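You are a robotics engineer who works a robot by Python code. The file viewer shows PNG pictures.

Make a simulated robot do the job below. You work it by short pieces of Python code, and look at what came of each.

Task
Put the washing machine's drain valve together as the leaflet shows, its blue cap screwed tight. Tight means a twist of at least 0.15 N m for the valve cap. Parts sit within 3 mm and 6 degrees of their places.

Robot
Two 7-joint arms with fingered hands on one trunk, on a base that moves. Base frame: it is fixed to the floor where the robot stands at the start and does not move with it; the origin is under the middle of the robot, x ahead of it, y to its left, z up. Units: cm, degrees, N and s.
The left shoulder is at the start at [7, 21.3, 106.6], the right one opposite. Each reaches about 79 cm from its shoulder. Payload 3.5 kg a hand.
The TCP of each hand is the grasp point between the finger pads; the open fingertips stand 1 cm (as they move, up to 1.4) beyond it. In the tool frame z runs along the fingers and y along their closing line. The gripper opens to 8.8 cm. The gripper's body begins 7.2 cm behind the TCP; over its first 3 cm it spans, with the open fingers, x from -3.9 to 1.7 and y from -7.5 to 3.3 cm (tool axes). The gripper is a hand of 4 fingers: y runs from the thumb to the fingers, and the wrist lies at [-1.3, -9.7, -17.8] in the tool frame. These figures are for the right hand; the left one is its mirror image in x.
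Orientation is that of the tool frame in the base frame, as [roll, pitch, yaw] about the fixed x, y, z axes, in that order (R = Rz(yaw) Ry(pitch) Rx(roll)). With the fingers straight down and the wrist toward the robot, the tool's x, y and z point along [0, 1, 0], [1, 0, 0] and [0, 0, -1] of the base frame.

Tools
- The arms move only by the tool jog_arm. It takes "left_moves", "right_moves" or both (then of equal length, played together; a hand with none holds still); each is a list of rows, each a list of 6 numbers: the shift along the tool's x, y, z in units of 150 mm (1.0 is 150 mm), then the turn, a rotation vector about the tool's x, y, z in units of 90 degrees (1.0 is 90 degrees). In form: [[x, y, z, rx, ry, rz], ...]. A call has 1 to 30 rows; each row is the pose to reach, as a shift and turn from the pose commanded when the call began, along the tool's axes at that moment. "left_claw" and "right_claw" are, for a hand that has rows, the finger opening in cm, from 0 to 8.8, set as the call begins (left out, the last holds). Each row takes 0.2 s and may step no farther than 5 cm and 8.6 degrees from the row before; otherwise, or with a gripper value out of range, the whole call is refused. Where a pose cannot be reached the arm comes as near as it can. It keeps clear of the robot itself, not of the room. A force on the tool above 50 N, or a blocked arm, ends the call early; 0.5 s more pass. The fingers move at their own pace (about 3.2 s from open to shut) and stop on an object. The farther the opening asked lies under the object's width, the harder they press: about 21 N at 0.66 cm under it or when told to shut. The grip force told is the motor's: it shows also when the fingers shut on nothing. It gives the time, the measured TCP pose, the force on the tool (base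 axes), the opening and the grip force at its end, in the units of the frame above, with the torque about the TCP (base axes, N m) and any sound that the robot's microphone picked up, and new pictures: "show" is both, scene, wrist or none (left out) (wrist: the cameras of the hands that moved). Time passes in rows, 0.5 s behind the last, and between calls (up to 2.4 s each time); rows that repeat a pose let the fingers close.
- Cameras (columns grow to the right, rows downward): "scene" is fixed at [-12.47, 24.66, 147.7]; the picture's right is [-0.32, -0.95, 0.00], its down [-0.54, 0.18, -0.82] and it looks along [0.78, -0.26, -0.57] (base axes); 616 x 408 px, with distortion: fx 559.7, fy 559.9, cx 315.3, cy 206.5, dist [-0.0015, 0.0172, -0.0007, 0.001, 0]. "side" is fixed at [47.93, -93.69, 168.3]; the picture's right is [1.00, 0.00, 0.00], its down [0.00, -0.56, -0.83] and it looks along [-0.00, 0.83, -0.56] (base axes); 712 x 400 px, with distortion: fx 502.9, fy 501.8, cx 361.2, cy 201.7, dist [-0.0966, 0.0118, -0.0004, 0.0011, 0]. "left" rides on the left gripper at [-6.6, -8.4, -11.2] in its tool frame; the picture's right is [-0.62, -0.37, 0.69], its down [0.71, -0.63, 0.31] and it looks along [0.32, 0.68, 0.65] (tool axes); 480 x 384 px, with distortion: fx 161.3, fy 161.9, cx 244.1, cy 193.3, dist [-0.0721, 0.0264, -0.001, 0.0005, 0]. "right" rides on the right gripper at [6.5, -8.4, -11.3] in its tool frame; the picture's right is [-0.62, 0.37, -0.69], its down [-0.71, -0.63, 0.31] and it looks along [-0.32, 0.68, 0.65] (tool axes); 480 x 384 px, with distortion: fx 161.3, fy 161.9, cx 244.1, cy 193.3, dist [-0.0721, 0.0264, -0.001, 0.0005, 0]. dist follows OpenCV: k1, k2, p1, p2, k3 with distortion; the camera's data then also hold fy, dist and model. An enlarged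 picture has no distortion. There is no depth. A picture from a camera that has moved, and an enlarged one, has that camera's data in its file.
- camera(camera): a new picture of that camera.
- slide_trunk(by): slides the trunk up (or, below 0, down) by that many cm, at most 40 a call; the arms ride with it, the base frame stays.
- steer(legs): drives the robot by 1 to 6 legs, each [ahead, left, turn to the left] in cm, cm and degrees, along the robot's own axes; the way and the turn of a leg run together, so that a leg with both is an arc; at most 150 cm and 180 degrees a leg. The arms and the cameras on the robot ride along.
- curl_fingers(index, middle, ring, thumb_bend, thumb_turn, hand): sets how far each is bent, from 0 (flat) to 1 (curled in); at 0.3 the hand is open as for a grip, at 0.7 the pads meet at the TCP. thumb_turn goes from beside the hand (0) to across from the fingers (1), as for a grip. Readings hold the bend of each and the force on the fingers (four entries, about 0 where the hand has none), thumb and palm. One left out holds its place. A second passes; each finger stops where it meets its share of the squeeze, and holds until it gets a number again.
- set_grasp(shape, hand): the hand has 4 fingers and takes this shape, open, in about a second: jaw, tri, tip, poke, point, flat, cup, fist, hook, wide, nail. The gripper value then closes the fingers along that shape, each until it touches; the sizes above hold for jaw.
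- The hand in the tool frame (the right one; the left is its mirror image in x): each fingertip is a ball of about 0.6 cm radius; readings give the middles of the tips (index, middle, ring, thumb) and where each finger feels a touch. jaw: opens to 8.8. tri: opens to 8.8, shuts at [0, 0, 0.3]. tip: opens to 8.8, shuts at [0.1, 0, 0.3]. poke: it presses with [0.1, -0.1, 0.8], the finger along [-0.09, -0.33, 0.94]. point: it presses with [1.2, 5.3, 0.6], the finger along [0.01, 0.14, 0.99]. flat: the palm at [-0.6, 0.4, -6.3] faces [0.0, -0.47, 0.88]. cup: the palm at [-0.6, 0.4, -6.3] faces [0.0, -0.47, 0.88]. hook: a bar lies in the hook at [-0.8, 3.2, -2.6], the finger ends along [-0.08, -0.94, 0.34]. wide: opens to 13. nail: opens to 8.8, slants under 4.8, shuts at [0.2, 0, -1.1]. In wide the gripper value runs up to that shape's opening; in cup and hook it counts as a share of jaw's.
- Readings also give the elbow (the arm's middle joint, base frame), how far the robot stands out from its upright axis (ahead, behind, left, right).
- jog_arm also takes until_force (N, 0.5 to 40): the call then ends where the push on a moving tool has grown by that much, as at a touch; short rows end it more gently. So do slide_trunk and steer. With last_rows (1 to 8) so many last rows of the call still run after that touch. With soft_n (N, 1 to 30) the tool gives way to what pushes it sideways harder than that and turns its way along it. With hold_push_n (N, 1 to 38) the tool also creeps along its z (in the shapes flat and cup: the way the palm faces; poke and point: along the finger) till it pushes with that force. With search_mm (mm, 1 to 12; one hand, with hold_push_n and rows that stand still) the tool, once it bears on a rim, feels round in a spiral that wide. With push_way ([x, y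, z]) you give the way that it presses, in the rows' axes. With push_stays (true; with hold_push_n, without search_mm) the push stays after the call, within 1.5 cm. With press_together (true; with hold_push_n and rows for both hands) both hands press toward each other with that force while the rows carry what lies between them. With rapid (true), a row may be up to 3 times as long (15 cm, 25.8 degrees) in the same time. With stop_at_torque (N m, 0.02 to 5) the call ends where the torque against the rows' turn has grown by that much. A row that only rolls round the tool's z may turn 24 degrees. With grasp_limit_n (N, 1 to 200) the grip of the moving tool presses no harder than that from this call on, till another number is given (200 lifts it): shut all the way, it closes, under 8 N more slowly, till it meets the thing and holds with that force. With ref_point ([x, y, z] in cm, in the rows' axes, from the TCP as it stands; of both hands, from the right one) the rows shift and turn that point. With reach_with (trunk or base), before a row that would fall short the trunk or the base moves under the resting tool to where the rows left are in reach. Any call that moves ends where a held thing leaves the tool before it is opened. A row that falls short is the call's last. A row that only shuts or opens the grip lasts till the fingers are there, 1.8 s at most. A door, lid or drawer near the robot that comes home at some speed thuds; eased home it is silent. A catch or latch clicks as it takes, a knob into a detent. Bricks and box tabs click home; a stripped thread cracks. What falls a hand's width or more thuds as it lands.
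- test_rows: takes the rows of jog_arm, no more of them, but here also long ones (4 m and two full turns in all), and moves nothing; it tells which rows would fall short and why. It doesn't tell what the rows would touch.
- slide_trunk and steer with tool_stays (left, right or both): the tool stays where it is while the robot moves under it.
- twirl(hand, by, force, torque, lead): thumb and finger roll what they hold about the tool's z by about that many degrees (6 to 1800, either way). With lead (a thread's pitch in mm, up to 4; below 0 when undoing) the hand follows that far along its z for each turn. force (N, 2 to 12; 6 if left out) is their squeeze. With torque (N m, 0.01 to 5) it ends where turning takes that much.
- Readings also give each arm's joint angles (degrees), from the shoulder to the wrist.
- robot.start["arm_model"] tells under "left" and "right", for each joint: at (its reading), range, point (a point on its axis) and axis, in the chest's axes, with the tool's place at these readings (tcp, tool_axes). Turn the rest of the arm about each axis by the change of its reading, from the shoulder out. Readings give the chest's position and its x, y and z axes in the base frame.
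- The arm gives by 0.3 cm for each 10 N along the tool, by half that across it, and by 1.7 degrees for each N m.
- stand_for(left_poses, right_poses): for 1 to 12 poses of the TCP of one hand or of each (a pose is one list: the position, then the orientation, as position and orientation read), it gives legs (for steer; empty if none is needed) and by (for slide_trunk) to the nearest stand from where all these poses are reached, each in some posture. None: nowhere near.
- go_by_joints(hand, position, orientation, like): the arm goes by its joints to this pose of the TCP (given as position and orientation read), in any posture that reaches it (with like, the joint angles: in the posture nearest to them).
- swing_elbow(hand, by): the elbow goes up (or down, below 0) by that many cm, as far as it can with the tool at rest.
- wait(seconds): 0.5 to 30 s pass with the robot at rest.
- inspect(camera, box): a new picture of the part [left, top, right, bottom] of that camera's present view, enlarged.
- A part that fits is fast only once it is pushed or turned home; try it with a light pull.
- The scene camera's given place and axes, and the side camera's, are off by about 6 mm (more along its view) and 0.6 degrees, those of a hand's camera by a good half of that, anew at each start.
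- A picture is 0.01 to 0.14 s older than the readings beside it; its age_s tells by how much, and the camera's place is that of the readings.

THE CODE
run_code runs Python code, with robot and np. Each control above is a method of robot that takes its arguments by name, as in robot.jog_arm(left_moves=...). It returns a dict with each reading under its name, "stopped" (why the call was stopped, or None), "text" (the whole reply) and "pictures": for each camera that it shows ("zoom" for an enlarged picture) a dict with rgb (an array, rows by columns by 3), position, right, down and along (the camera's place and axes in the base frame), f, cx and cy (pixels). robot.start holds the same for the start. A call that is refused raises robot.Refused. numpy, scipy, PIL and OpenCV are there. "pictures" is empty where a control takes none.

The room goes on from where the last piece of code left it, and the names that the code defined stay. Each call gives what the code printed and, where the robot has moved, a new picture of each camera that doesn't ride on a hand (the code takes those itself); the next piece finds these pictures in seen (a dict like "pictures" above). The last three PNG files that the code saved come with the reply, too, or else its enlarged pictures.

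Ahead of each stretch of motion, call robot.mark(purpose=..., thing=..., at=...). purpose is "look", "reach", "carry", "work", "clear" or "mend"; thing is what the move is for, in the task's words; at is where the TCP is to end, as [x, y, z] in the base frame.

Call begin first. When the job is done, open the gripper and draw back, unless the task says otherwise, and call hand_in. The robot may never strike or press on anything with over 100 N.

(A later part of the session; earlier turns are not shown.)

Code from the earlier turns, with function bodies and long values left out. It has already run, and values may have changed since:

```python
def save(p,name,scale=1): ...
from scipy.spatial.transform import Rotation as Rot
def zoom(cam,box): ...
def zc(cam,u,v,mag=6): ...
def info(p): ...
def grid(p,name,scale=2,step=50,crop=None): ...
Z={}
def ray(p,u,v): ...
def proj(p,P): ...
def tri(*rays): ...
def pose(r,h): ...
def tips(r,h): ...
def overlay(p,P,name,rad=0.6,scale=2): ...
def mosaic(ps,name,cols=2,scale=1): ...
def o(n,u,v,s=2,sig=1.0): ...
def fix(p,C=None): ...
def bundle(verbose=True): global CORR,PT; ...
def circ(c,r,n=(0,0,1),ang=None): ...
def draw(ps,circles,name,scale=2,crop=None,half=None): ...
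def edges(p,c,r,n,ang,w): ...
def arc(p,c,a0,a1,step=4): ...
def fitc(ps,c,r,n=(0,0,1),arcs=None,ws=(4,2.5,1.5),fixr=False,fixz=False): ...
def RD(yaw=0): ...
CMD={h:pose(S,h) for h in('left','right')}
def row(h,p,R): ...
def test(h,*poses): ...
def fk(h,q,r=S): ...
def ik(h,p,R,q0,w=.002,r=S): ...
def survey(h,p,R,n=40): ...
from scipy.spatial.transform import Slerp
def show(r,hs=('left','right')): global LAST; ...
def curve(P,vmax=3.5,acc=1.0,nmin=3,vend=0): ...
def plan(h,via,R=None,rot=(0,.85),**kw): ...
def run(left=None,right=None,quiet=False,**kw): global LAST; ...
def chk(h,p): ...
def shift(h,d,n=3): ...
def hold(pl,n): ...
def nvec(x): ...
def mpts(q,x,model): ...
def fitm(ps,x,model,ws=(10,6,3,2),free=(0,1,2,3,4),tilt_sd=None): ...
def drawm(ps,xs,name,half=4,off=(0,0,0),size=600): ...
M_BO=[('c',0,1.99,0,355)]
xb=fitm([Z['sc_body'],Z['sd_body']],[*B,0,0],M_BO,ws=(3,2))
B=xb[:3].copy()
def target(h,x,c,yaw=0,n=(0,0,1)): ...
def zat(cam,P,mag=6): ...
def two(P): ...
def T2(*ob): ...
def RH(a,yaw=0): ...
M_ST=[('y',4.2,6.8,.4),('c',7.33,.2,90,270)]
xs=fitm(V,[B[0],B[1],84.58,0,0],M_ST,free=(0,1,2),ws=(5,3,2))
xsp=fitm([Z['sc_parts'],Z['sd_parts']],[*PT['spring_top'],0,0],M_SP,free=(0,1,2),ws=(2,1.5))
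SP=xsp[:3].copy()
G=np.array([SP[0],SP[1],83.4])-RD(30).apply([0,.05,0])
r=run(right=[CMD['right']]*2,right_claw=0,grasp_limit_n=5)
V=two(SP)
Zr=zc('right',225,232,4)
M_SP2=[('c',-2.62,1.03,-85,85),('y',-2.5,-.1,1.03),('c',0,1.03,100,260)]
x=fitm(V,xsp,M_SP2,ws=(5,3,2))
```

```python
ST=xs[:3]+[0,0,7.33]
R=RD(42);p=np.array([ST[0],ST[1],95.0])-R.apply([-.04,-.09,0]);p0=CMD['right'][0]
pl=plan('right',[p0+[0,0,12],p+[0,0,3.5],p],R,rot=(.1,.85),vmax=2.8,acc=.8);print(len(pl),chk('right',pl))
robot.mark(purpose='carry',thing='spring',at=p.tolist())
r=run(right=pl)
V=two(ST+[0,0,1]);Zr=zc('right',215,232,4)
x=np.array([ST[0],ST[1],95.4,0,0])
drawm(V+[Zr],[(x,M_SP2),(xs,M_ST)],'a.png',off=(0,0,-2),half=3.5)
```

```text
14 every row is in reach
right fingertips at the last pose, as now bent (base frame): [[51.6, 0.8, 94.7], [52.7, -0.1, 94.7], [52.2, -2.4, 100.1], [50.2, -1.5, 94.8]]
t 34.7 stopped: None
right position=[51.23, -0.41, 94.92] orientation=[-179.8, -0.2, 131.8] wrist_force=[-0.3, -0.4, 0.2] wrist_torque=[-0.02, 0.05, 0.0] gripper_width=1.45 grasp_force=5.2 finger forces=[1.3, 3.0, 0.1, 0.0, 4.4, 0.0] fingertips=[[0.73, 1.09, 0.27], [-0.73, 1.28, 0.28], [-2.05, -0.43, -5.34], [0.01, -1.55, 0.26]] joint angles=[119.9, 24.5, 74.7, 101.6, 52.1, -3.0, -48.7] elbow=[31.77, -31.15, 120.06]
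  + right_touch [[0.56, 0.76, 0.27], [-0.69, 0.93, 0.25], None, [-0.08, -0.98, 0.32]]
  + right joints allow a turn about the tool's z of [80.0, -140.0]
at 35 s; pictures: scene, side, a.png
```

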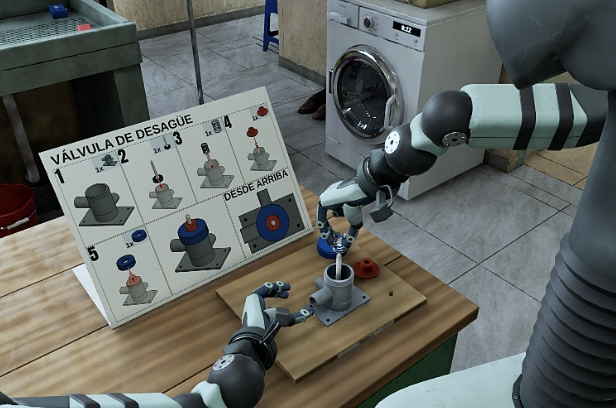

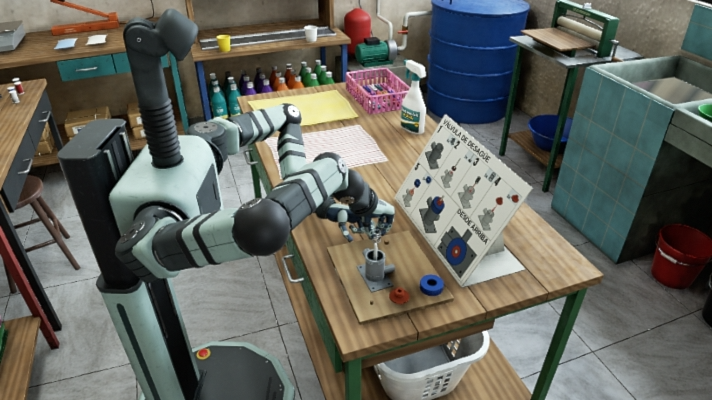

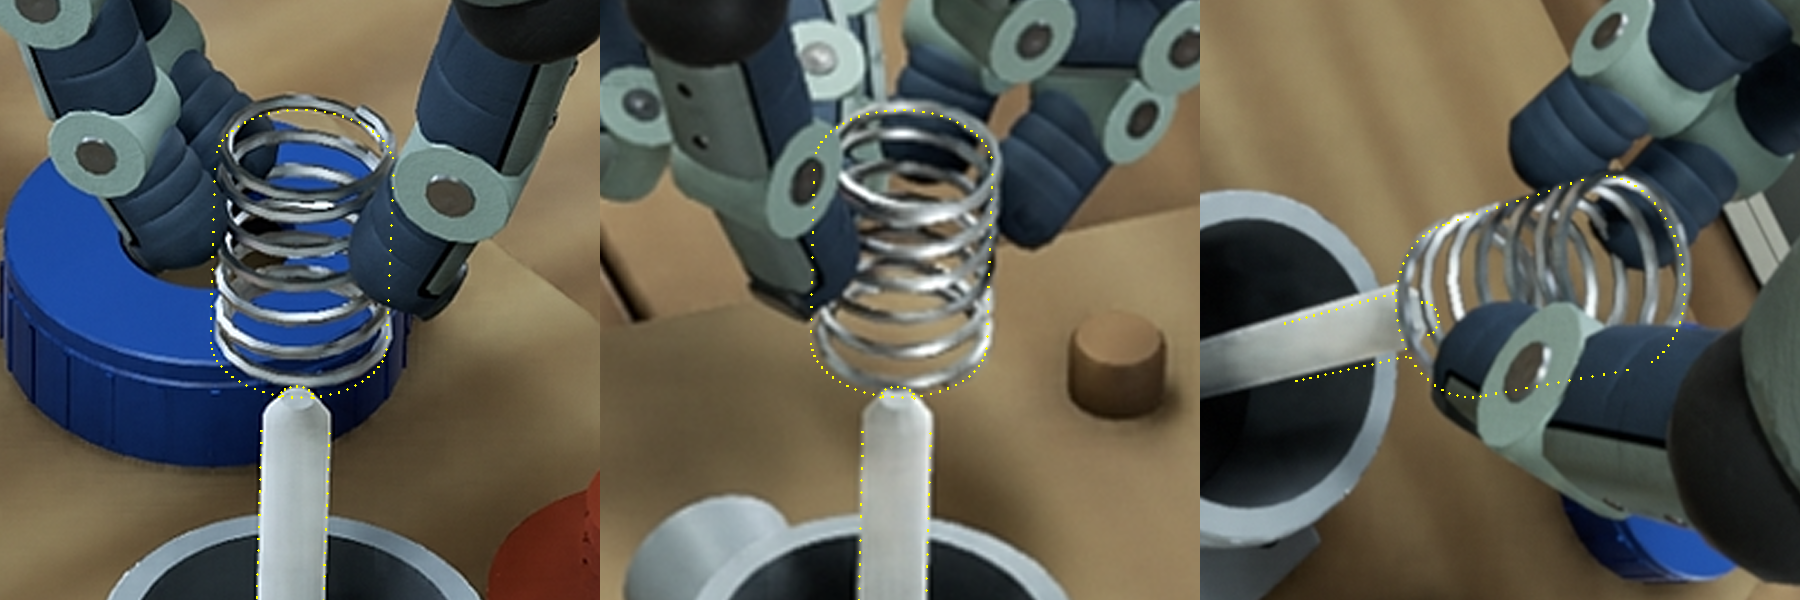

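```python
p0,R=CMD['right'];p=np.array([p0[0]-.04,p0[1],89.55])
robot.mark(purpose='carry',thing='spring',at=p.tolist())
r=run(right=plan('right',[p],nmin=12),until_force=2.5)
V=two(B+[0,0,1]);Zr=zc('right',215,232,4)
drawm(V+[Zr],[(xb,M_BO),(xs,M_ST)],'a.png',off=(0,0,1),half=3.5)
```

```text
t 37.8 stopped: None
right position=[51.3, -0.57, 89.54] orientation=[-179.8, -0.2, 131.8] wrist_force=[-1.4, 0.5, -0.2] wrist_torque=[0.01, 0.01, -0.01] gripper_width=1.31 grasp_force=5.2 finger forces=[1.0, 3.2, 0.1, 0.0, 4.1, 0.0] fingertips=[[0.73, 1.09, 0.27], [-0.76, 1.12, 0.2], [-2.05, -0.43, -5.34], [-0.05, -1.48, 0.31]] joint angles=[113.7, 24.8, 72.0, 103.5, 48.2, 4.0, -50.3] elbow=[32.7, -31.32, 117.06]
  + right_touch [[0.54, 0.77, 0.24], [-0.73, 0.77, 0.31], None, [-0.09, -1.07, 0.32]]
  + right joints allow a turn about the tool's z of [90.0, -160.0]
at 38 s; pictures: scene, side, a.png
```

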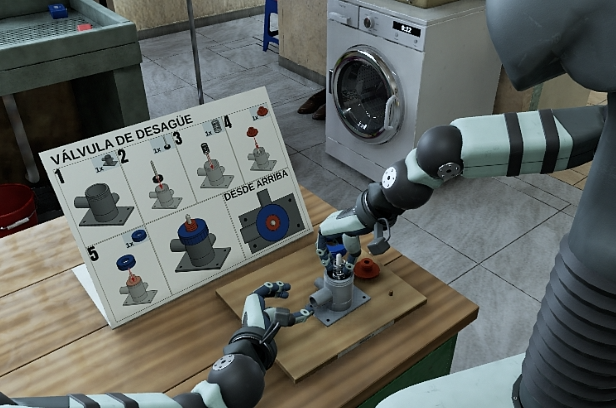

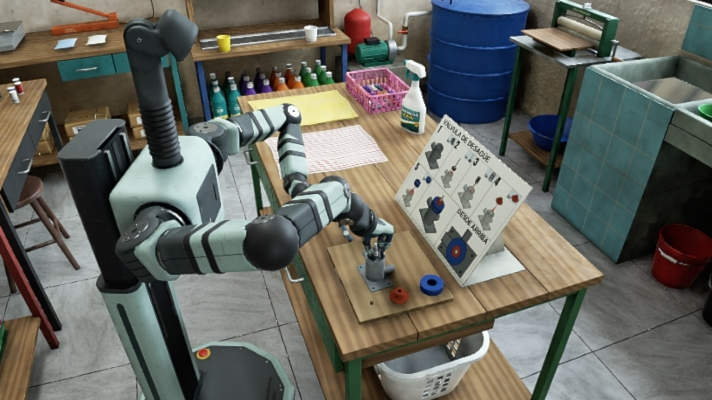

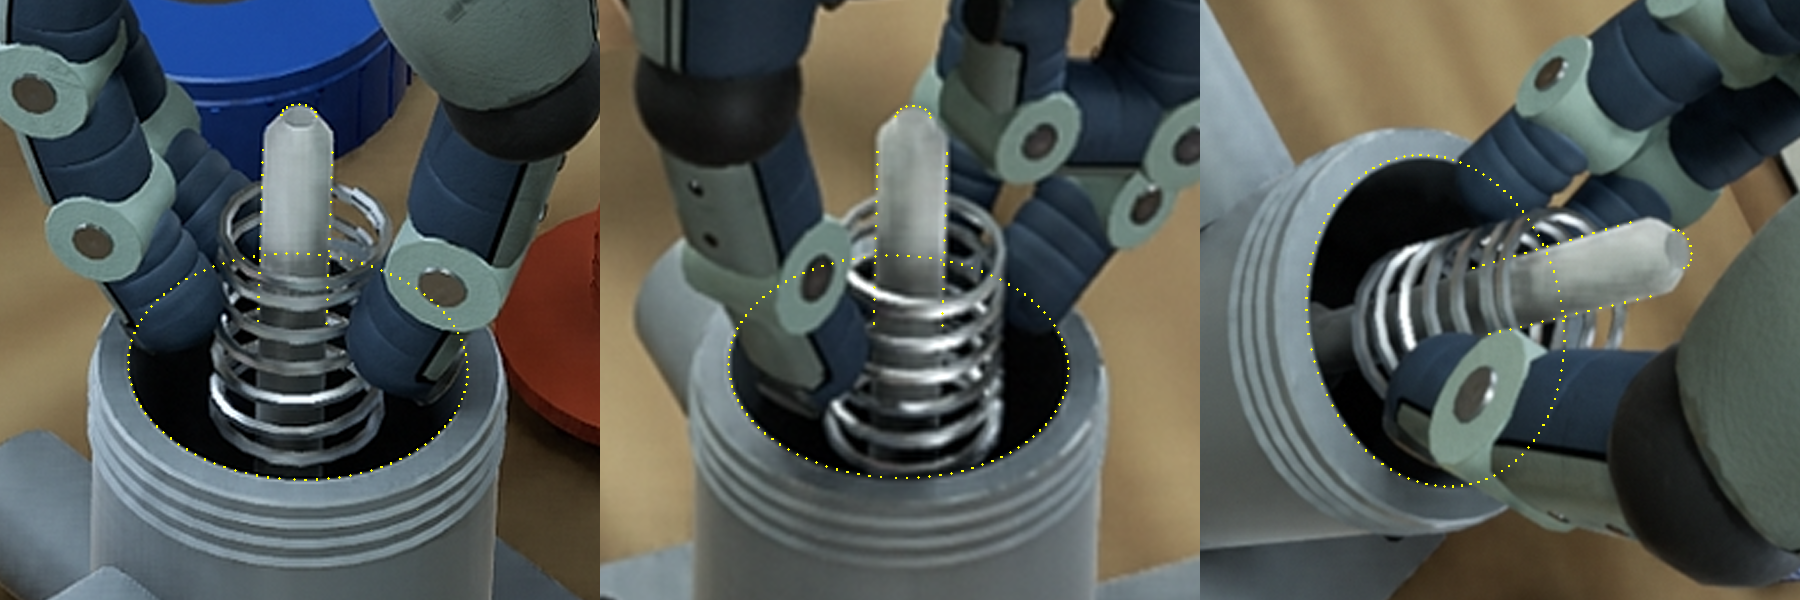

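```python
M_RED=[('c',0,.47,0,355),('c',0,1.13,0,355),('c',-1.62,2.38,70,135),('c',-1.62,2.38,225,290),('c',-1.92,2.38,-80,80)]
xr=fitm([Z['sc_parts'],Z['sd_parts']],[*PT['red_top'],0,0],M_RED,ws=(3,2))
p0,R=CMD['right'];G=np.array([xr[0],xr[1],83.4])
pl=[(p0+[0,0,z],R) for z in(.05,.15,.25)]
CMD['right']=pl[-1];pl+=plan('right',[p0+[0,0,6.5],G+[0,0,11],G],R,vmax=2.5,acc=.8);CMD['right']=(p0,R)
print(np.array([p for p,_ in pl]),chk('right',pl))
robot.mark(purpose='clear',thing='spring',at=(p0+[0,0,5]).tolist())
r=run(right=pl[:3],right_claw=3.5)
V=two(B+[0,0,1]);Zr=zc('right',215,232,4)
drawm(V+[Zr],[(xb,M_BO),(xs,M_ST),(np.array([ST[0],ST[1],87.3,0,0]),[('c',0,1.03,90,270)])],'a.png',off=(0,0,1),half=3.5)
```

```text
fit [56.87 -8.16 83.71] tilt [ 0.12 -0.05] med 0.11 ['179/184', '178/184']
[[51.25 -0.47 89.6 ]
 [51.25 -0.47 89.7 ]
 [51.25 -0.47 89.8 ]
 [51.25 -0.47 90.13]
 [51.28 -0.51 91.04]
 [51.41 -0.7  92.42]
 [51.84 -1.28 94.04]
 [52.83 -2.64 95.2 ]
 [54.17 -4.46 95.19]
 [55.37 -6.11 94.04]
 [56.12 -7.14 92.05]
 [56.53 -7.69 89.87]
 [56.73 -7.97 87.82]
 [56.83 -8.1  86.04]
 [56.87 -8.15 84.64]
 [56.87 -8.16 83.73]
 [56.87 -8.16 83.4 ]] every row is in reach
right fingertips at the last pose, as now bent (base frame): [[57.2, -6.9, 83.1], [58.3, -8.0, 83.1], [58.0, -10.0, 88.8], [55.8, -9.2, 83.1]]
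t 39.9 stopped: None
right position=[51.16, -0.5, 89.79] orientation=[-179.8, -0.2, 131.8] wrist_force=[-0.5, 0.1, 0.5] wrist_torque=[0.0, -0.01, 0.01] gripper_width=3.31 grasp_force=0.1 finger forces=[0.0, 0.0, 0.0, 0.0, 0.0, 0.0] fingertips=[[0.74, 2.31, 0.26], [-0.78, 2.35, 0.32], [-2.01, -0.61, -4.75], [-0.05, -2.44, 0.34]] joint angles=[114.1, 24.8, 72.2, 103.6, 48.4, 3.7, -50.1] elbow=[32.83, -31.19, 117.15]
  + right joints allow a turn about the tool's z of [90.0, -160.0]
at 40 s; pictures: scene, side, a.png
```

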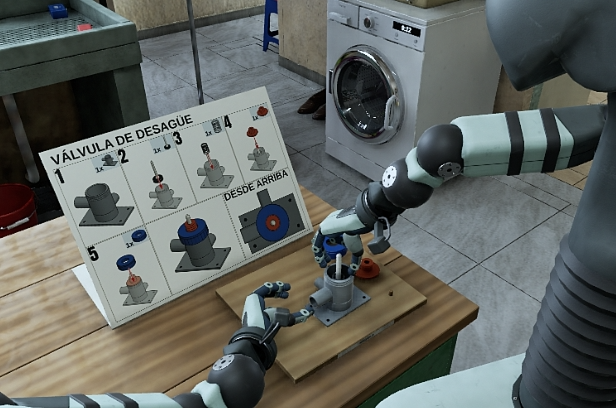

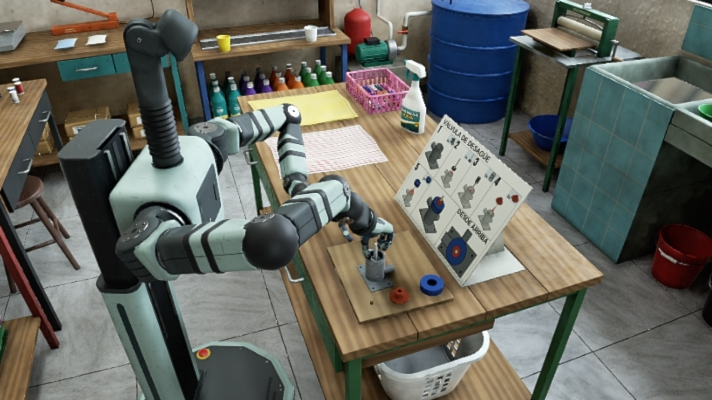

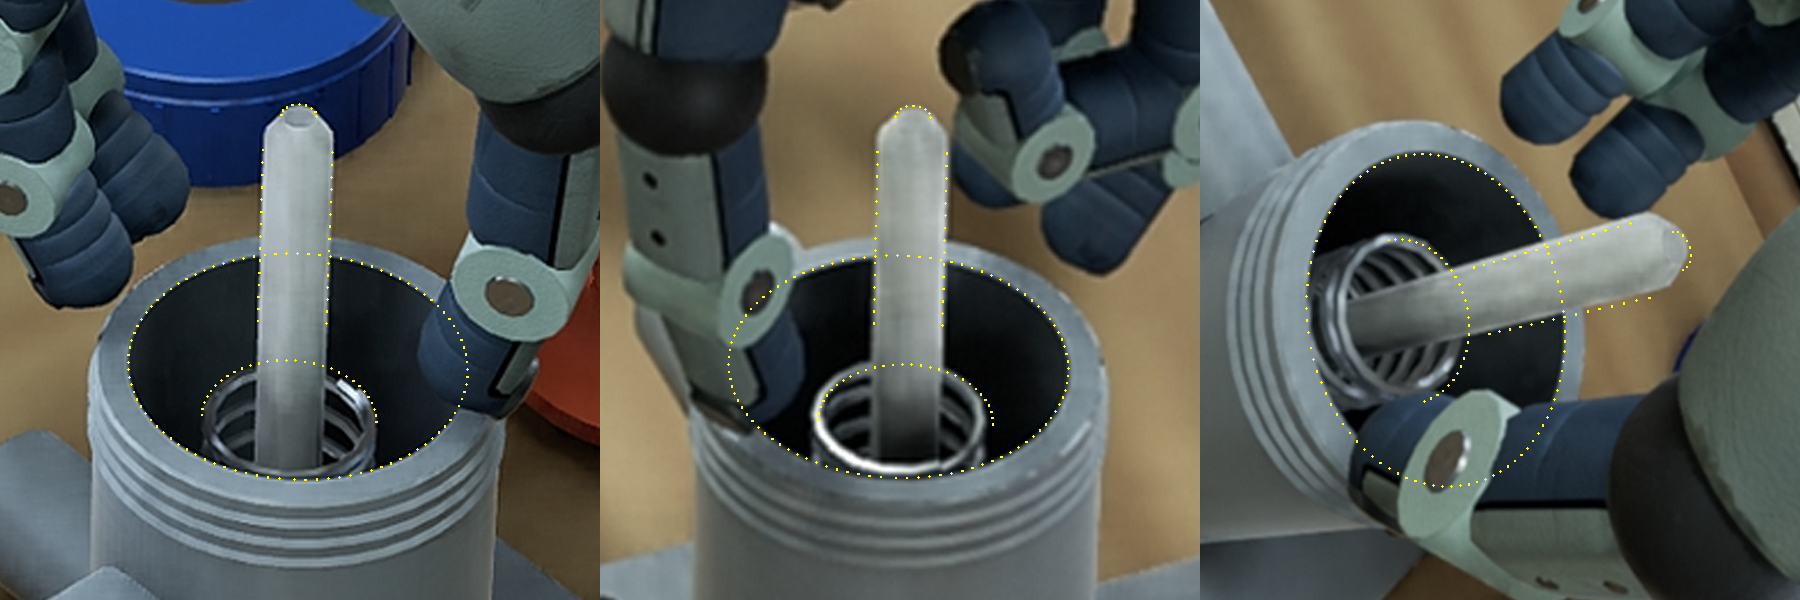

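```python
robot.mark(purpose='reach',thing='red bellows',at=G.tolist())
r=run(right=pl[3:])
V=two(xr[:3]);Zr=zc('right',225,232,4)
overlay(fix(V[0]),tips(r,'right'),'a.png');overlay(fix(V[1]),tips(r,'right'),'b.png');overlay(fix(Zr),tips(r,'right'),'c.png')
p,R=pose(r,'right');print(R.inv().apply(xr[:3]-p))
x=fitm([Zr],xr,M_RED,free=(0,1));print(R.inv().apply(x[:3]-p))
```

```text
t 43.2 stopped: None
right position=[56.8, -8.17, 83.47] orientation=[-179.9, -0.2, 131.8] wrist_force=[0.2, -0.5, -0.3] wrist_torque=[0.0, 0.0, -0.02] gripper_width=3.31 grasp_force=0.0 finger forces=[0.0, 0.0, 0.0, 0.0, 0.1, 0.0] fingertips=[[0.74, 2.31, 0.26], [-0.78, 2.35, 0.32], [-2.01, -0.61, -4.75], [-0.05, -2.44, 0.34]] joint angles=[105.5, 32.4, 66.3, 93.0, 39.1, 0.5, -68.5] elbow=[32.57, -34.72, 112.63]
  + right joints allow a turn about the tool's z of [110.0, -100.0]
[-0.04  0.06 -0.24]
fit [56.73 -8.15 83.71] tilt [ 0.12 -0.05] med 0.41 ['150/184']
[ 0.07 -0.04 -0.24]
at 43 s; pictures: scene, side, a.png, b.png, c.png
```

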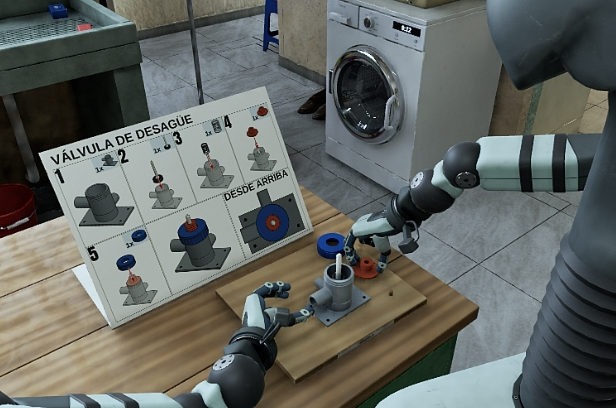

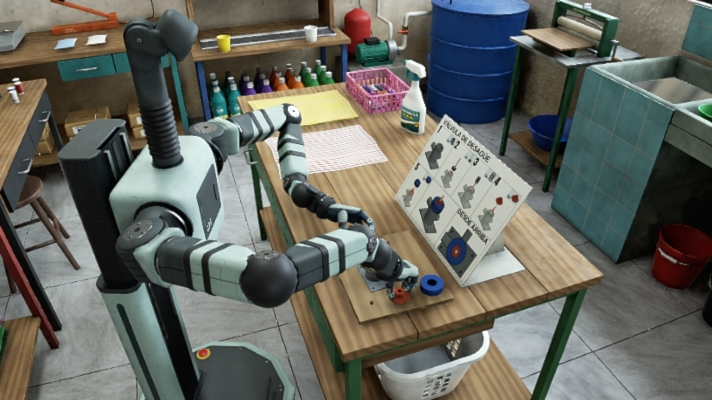

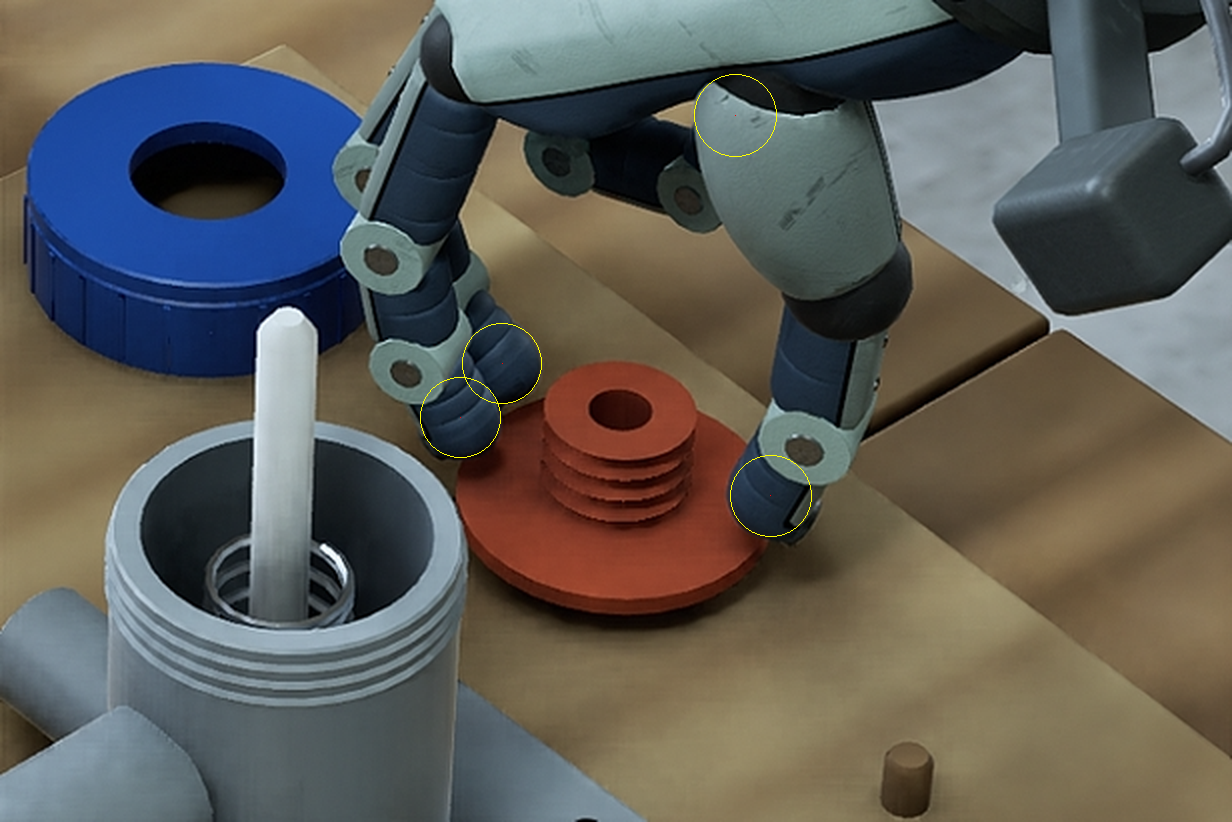

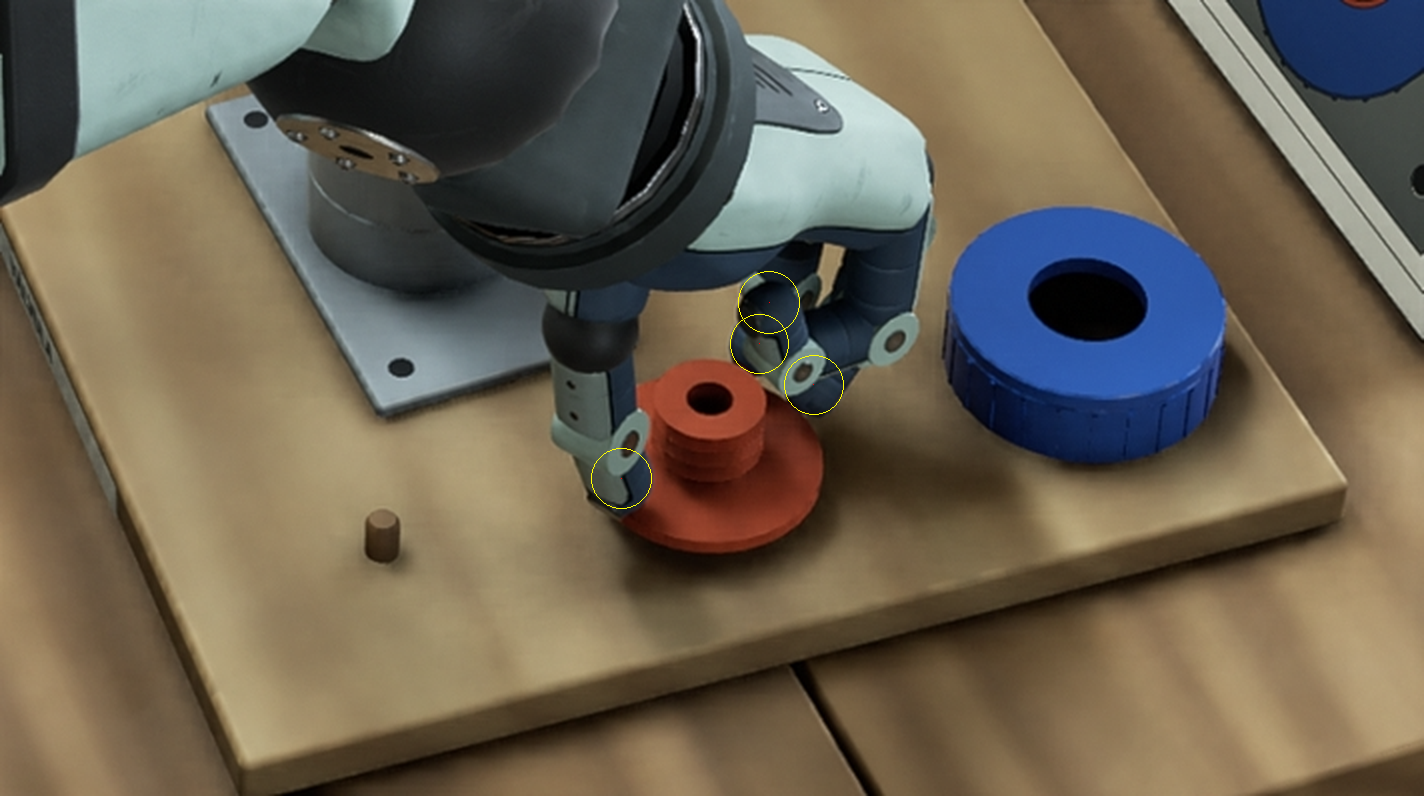

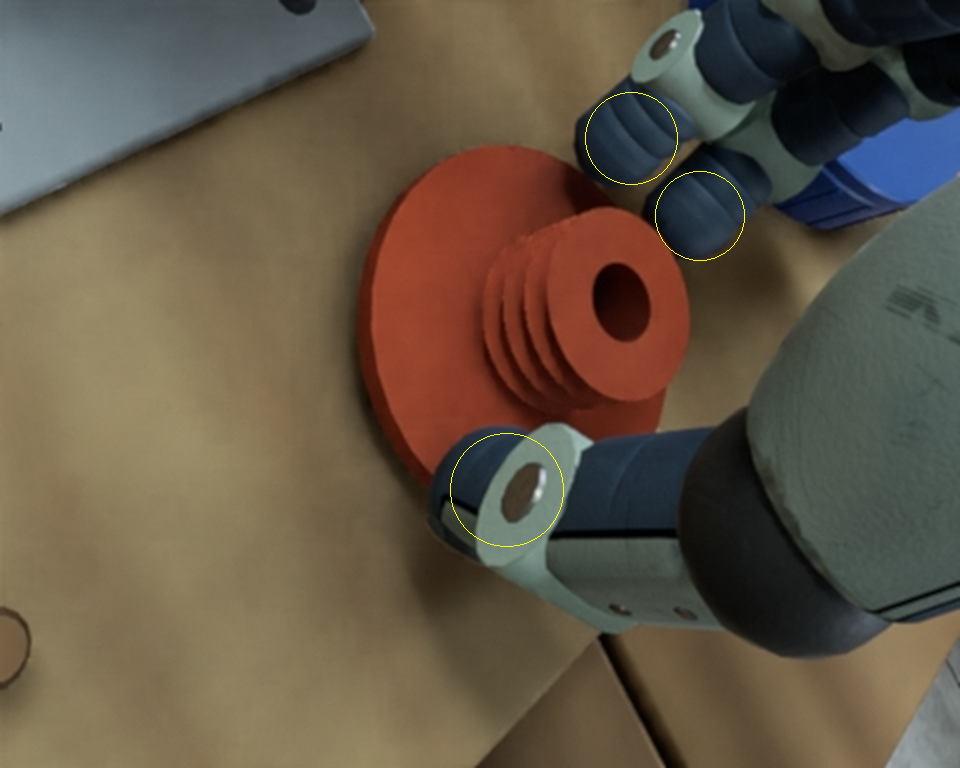

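```python
robot.mark(purpose='reach',thing='red bellows',at=G.tolist())
r=run(right=[CMD['right']]*2,right_claw=0,grasp_limit_n=7)
V=two(xr[:3]);Zr=zc('right',225,232,4)
x1=fitm(V,xr,M_RED,ws=(6,4,3,2));x1h=fitm([Zr],x,M_RED,ws=(8,5,3,2))
drawm(V+[Zr],[(x1,M_RED)],'a.png',off=(0,0,-1),half=3.2)
```

```text
t 45.1 stopped: None
right position=[56.78, -8.2, 83.49] orientation=[-179.8, -0.2, 131.8] wrist_force=[0.7, -0.1, -0.5] wrist_torque=[-0.04, 0.02, -0.06] gripper_width=1.65 grasp_force=4.4 finger forces=[1.6, 2.4, 0.0, 0.0, 4.4, 0.0] fingertips=[[0.67, 1.19, 0.27], [-0.75, 1.22, 0.32], [-2.11, -0.55, -5.07], [-0.07, -1.55, 0.21]] joint angles=[105.6, 32.5, 66.3, 93.0, 39.1, 0.5, -68.5] elbow=[32.57, -34.72, 112.63]
  + left_mean force [-0.02, 0.09, 0.09]
  + right_mean force [-0.08, -0.08, 0.22]
  + right_touch [[0.51, 0.87, 0.32], [-0.5, 0.97, 0.3], None, [0.06, -1.11, 0.2]]
  + right joints allow a turn about the tool's z of [110.0, -100.0]
fit [56.74 -8.27 83.73] tilt [ 0.54 -0.12] med 0.2 ['168/184', '161/184']
fit [57.12 -8.22 83.17] tilt [-2.33 -2.72] med 0.53 ['128/184']
at 45 s; pictures: scene, side, a.png
```

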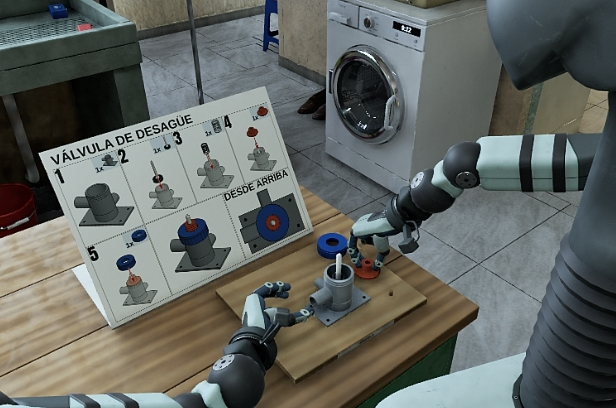

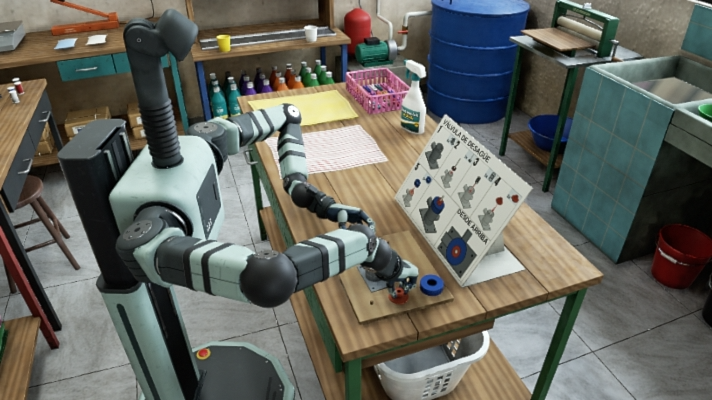

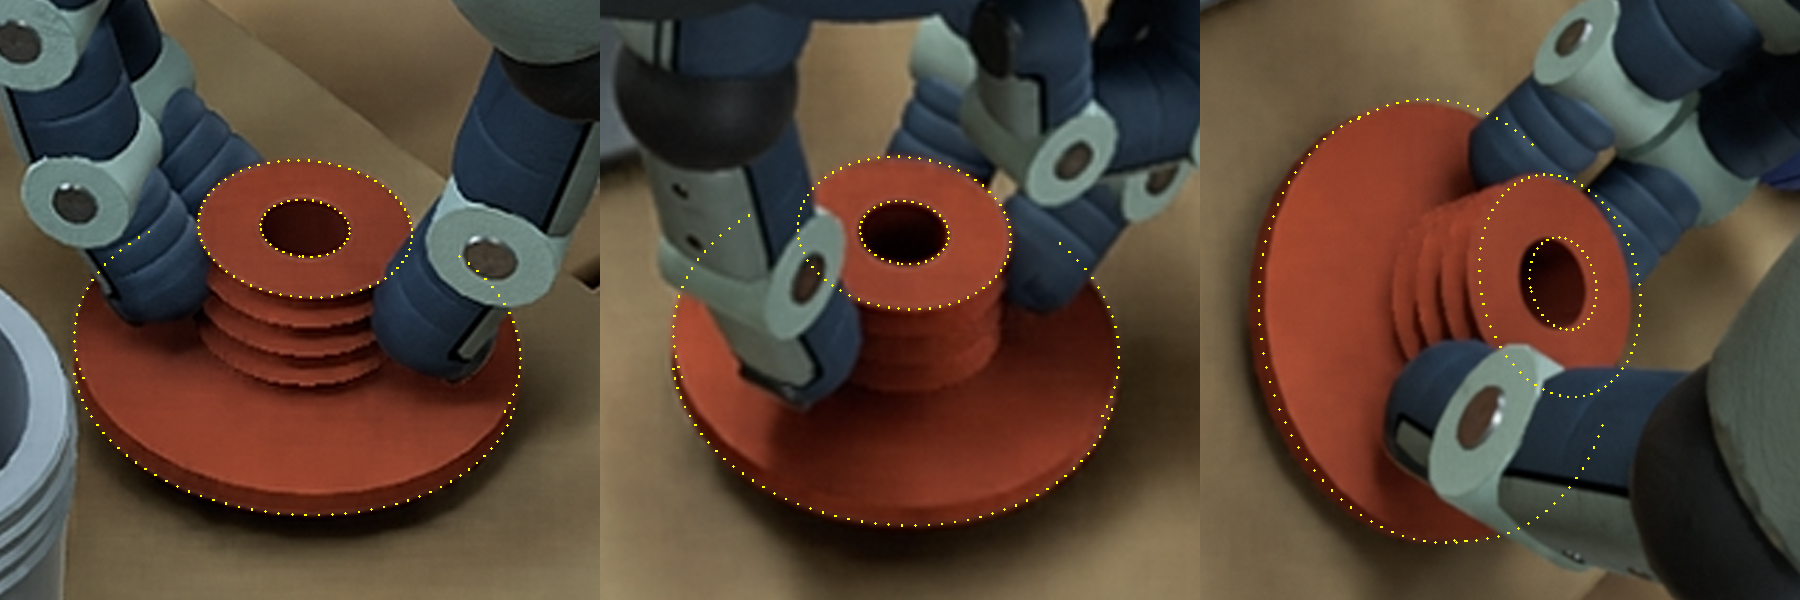

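```python
p,R=target('right',x1,ST+[0,0,3.1]);p0=CMD['right'][0]
pl=plan('right',[p0+[0,0,13],p+[0,0,3],p],R,vmax=2.5,acc=.7);print(np.array([q for q,_ in pl]))
robot.mark(purpose='carry',thing='red bellows',at=p.tolist())
r=run(right=pl)
V=two(ST+[0,0,.5]);Zr=zc('right',215,232,4)
x2=fitm(V,[*(ST+[0,0,3.1]),0,0],M_RED,ws=(10,6,4,3,2))
drawm(V+[Zr],[(x2,M_RED),(xs,M_ST)],'a.png',off=(0,0,-2),half=3.6)
print('bottom - tip',x2[:3]-2.62*nvec(x2)-ST)
```

```text
[[56.87 -8.16 83.72]
 [56.87 -8.15 84.6 ]
 [56.85 -8.12 85.95]
 [56.79 -8.04 87.68]
 [56.66 -7.86 89.69]
 [56.43 -7.54 91.86]
 [56.02 -6.97 94.04]
 [55.32 -5.98 95.98]
 [54.22 -4.43 97.03]
 [53.05 -2.79 97.16]
 [52.08 -1.42 96.79]
 [51.52 -0.65 95.86]
 [51.39 -0.46 95.02]
 [51.39 -0.45 94.7 ]]
t 48.2 stopped: None
right position=[51.32, -0.46, 94.84] orientation=[180.0, 0.2, 131.7] wrist_force=[0.7, -0.5, 0.2] wrist_torque=[0.02, -0.01, -0.01] gripper_width=1.71 grasp_force=4.8 finger forces=[1.3, 2.6, 0.0, 0.0, 4.1, 0.1] fingertips=[[0.67, 1.19, 0.27], [-0.79, 1.22, 0.43], [-2.07, -0.45, -5.26], [-0.12, -1.59, 0.19]] joint angles=[120.0, 24.5, 74.1, 102.1, 51.6, -2.4, -48.6] elbow=[31.42, -30.58, 120.4]
  + right_touch [[0.48, 0.8, 0.28], [-0.48, 0.9, 0.35], None, [-0.07, -1.09, 0.26]]
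  + right joints allow a turn about the tool's z of [80.0, -140.0]
fit [51.29 -0.6  95.11] tilt [2.75 0.08] med 0.12 ['164/184', '162/184']
bottom - tip [-0.08 -0.04  0.57]
at 48 s; pictures: scene, side, a.png
```

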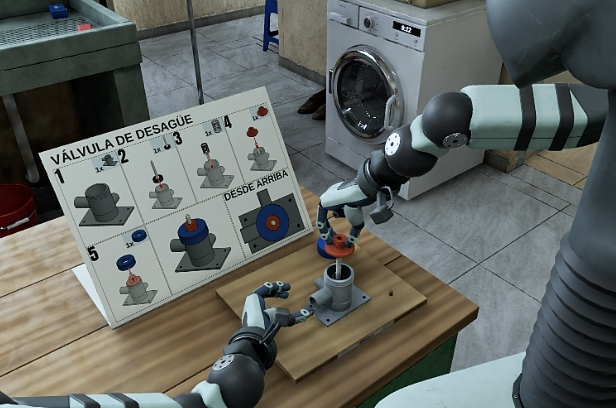

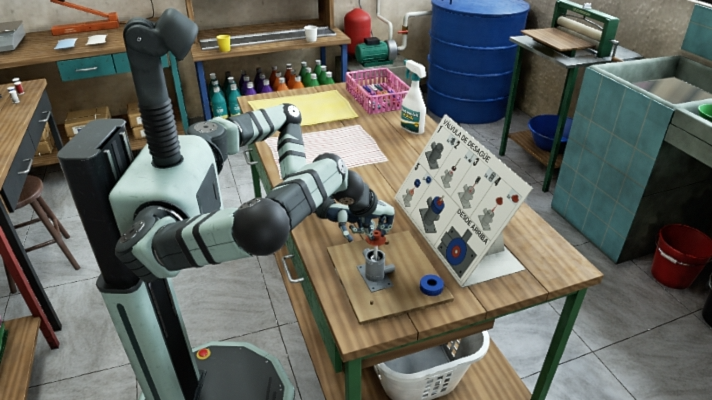

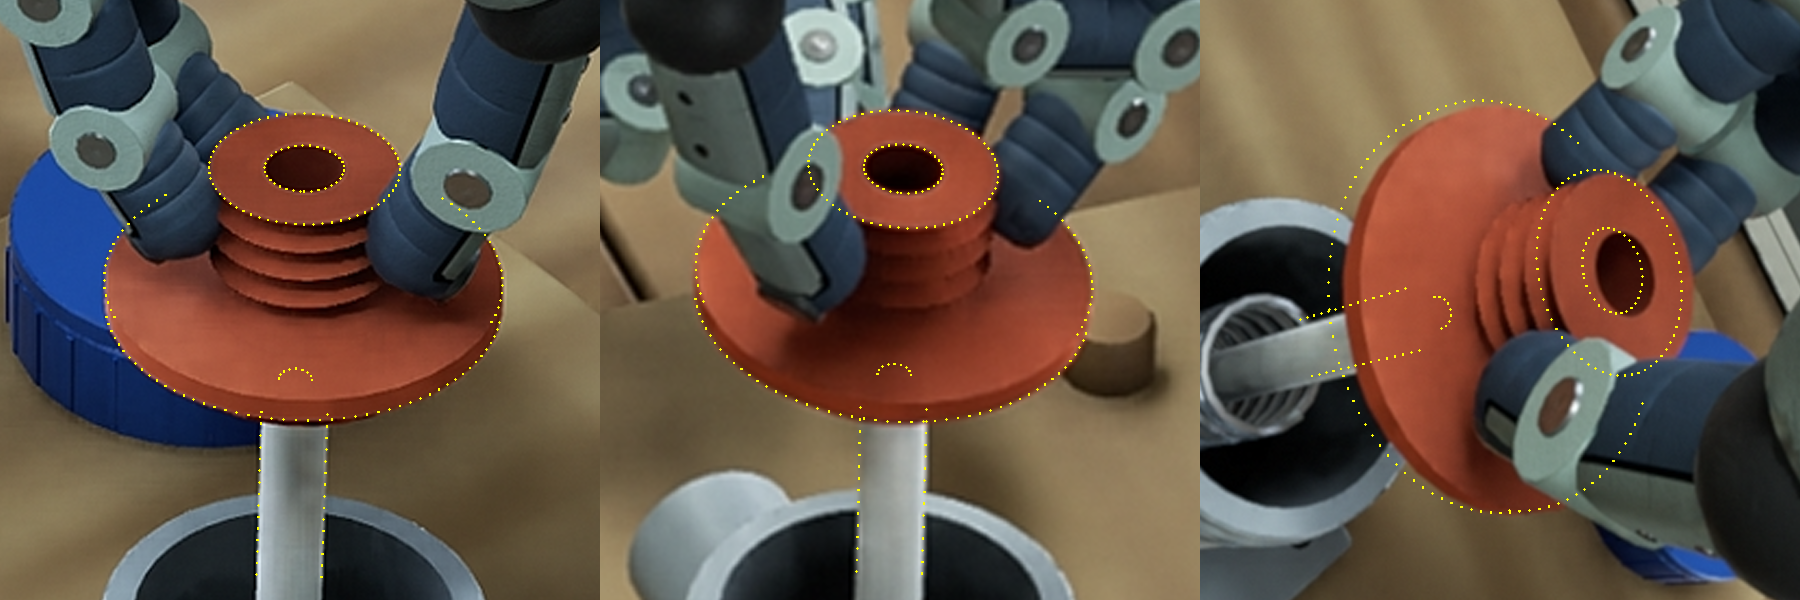

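```python
p0,R0=CMD['right']
pA,RA=target('right',x2,[ST[0],ST[1],94.85])
pl=[((p0+pA)/2,Slerp([0,1],Rot.concatenate([R0,RA]))(.6)),(pA,RA)]
dxy=np.array([*(B-ST)[:2],0])
for z in[94.7,94.5,94.25,94.0,93.7,93.3,92.85,92.4,91.95,91.55,91.2,90.9,90.65,90.45,90.3,90.15,90.0,89.85,89.7]:
    f=np.clip((93.7-z)/2.2,0,1)*.8
    pl.append((pA+[0,0,z-94.85]+f*dxy,RA))
robot.mark(purpose='carry',thing='red bellows',at=(pA+dxy+[0,0,90.14-94.85]).tolist())
r=run(right=pl,until_force=2.5)
V=two(B+[0,0,1]);Zr=zc('right',215,232,4)
zt=95.11+r['right_position'][2]-94.8
x3=fitm(V,[B[0],B[1],zt,0,0],M_RED,ws=(10,6,4,3,2))
drawm(V+[Zr],[(x3,M_RED),(xs,M_ST)],'a.png',off=(0,0,-1),half=3.6)
print(x3[:3]-B)
```

```text
t 52.4 stopped: stopped in row 18 (right hand): the force on the tool changed by as much as was asked; the commanded pose now lies on the row's line, as far along as the tool got
right position=[51.23, -0.52, 90.09] orientation=[177.7, 2.2, 131.7] wrist_force=[0.1, -0.4, 0.2] wrist_torque=[-0.03, -0.01, 0.0] gripper_width=1.49 grasp_force=5.5 finger forces=[1.7, 3.6, 0.0, 0.0, 5.2, 0.0] fingertips=[[0.67, 1.19, 0.27], [-0.87, 1.22, 0.31], [-2.06, -0.35, -5.48], [-0.12, -1.59, 0.19]] joint angles=[114.7, 25.3, 71.7, 106.3, 47.6, 7.8, -49.7] elbow=[32.59, -31.14, 117.41]
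  + right_touch [[0.35, 0.89, 0.31], [-0.49, 0.93, 0.37], None, [-0.1, -1.11, 0.23]]
  + right joints allow a turn about the tool's z of [90.0, -150.0]
  + stopped in row 18 (right hand) the force on the tool changed by as much as was asked; the commanded pose now lies on the row's line, as far along as the tool got
fit [51.14 -0.49 90.36] tilt [-3.11  1.12] med 0.19 ['125/184', '143/184']
[-0.    0.12  2.15]
at 52 s; pictures: scene, side, a.png
```

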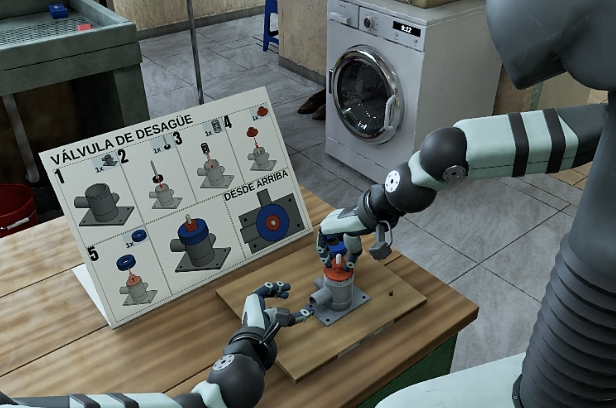

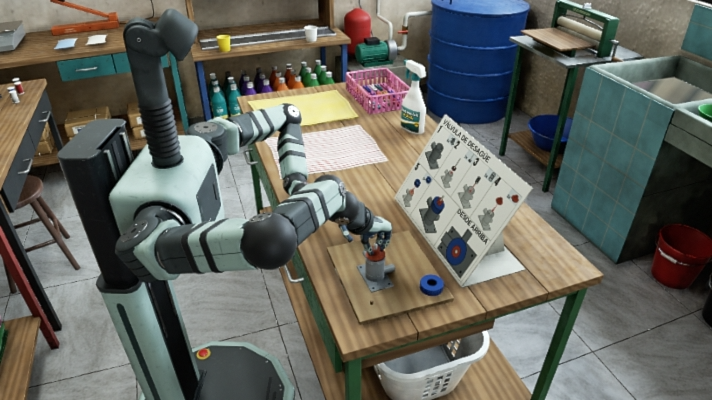

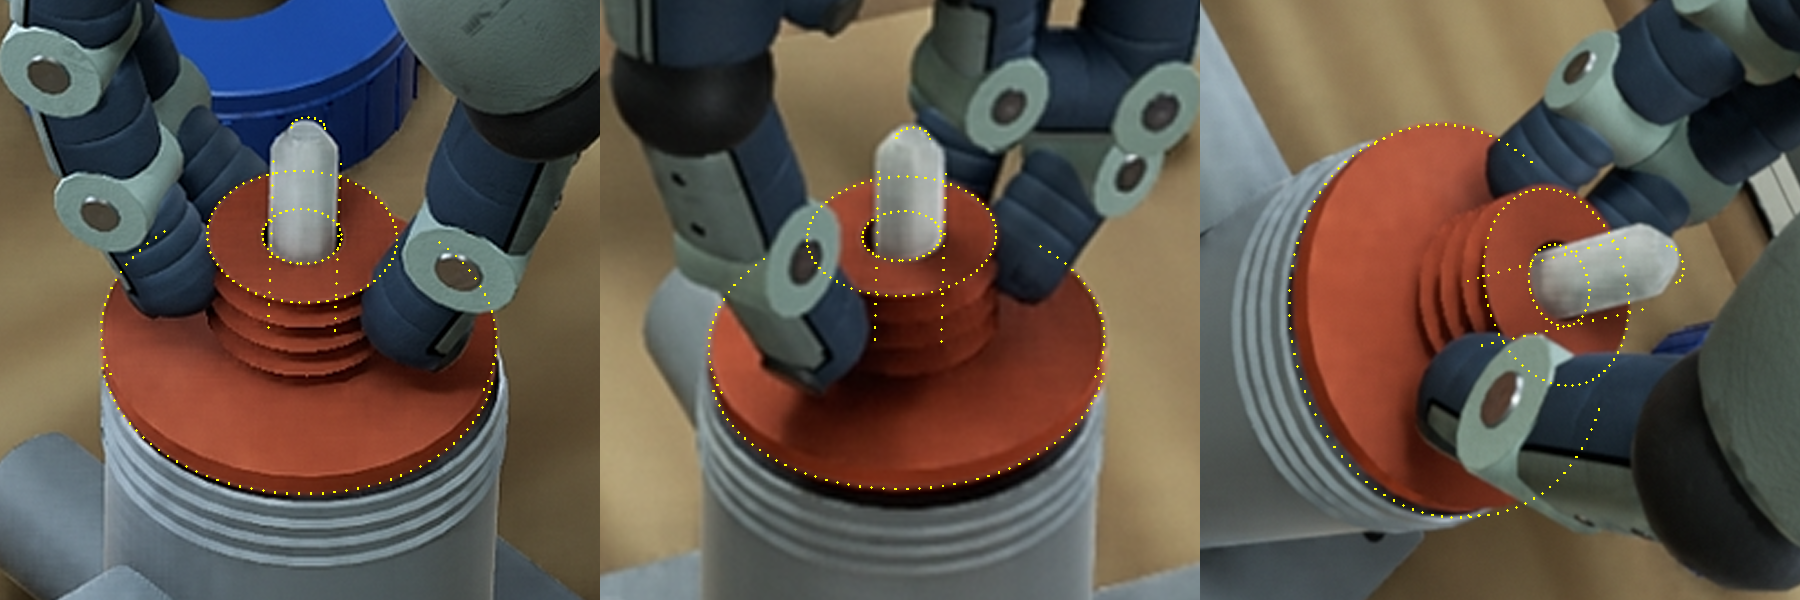

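```python
p0,R0=CMD['right']
pA,RA=target('right',x3,[B[0],B[1]+.02,90.3],n=(-.015,.005,1))
pl=[(pA,RA)]+[(pA-[0,0,z],RA) for z in(.1,.2,.3)]
robot.mark(purpose='carry',thing='red bellows',at=(pA-[0,0,.2]).tolist())
r=run(right=pl,until_force=5)
V=two(B+[0,0,1]);Zr=zc('right',215,232,4)
M_RED2=M_RED[1:]
x4=fitm(V,[B[0],B[1],90.15,0,0],M_RED2,ws=(8,6,4,3,2))
drawm(V+[Zr],[(x4,M_RED2),(xs,M_ST)],'a.png',off=(0,0,-1),half=3.6)
print(x4[:3]-B)
```

```text
t 53.5 stopped: None
right position=[51.31, -0.63, 89.82] orientation=[178.7, 0.4, 131.8] wrist_force=[-0.4, -1.0, 1.2] wrist_torque=[0.03, 0.0, -0.01] gripper_width=1.75 grasp_force=6.9 finger forces=[2.1, 4.2, 0.0, 0.0, 6.1, 0.0] fingertips=[[0.87, 1.24, 0.3], [-0.69, 1.36, 0.28], [-2.06, -0.35, -5.48], [-0.17, -1.52, 0.18]] joint angles=[114.1, 25.6, 71.6, 105.1, 47.1, 5.7, -50.2] elbow=[32.68, -31.58, 117.29]
  + right_touch [[0.48, 0.95, 0.26], [-0.52, 0.9, 0.3], None, [-0.12, -1.07, 0.19]]
  + right joints allow a turn about the tool's z of [90.0, -160.0]
fit [51.23 -0.59 90.13] tilt [0.18 0.06] med 0.18 ['126/150', '121/150']
[0.09 0.02 1.91]
at 53 s; pictures: scene, side, a.png
```

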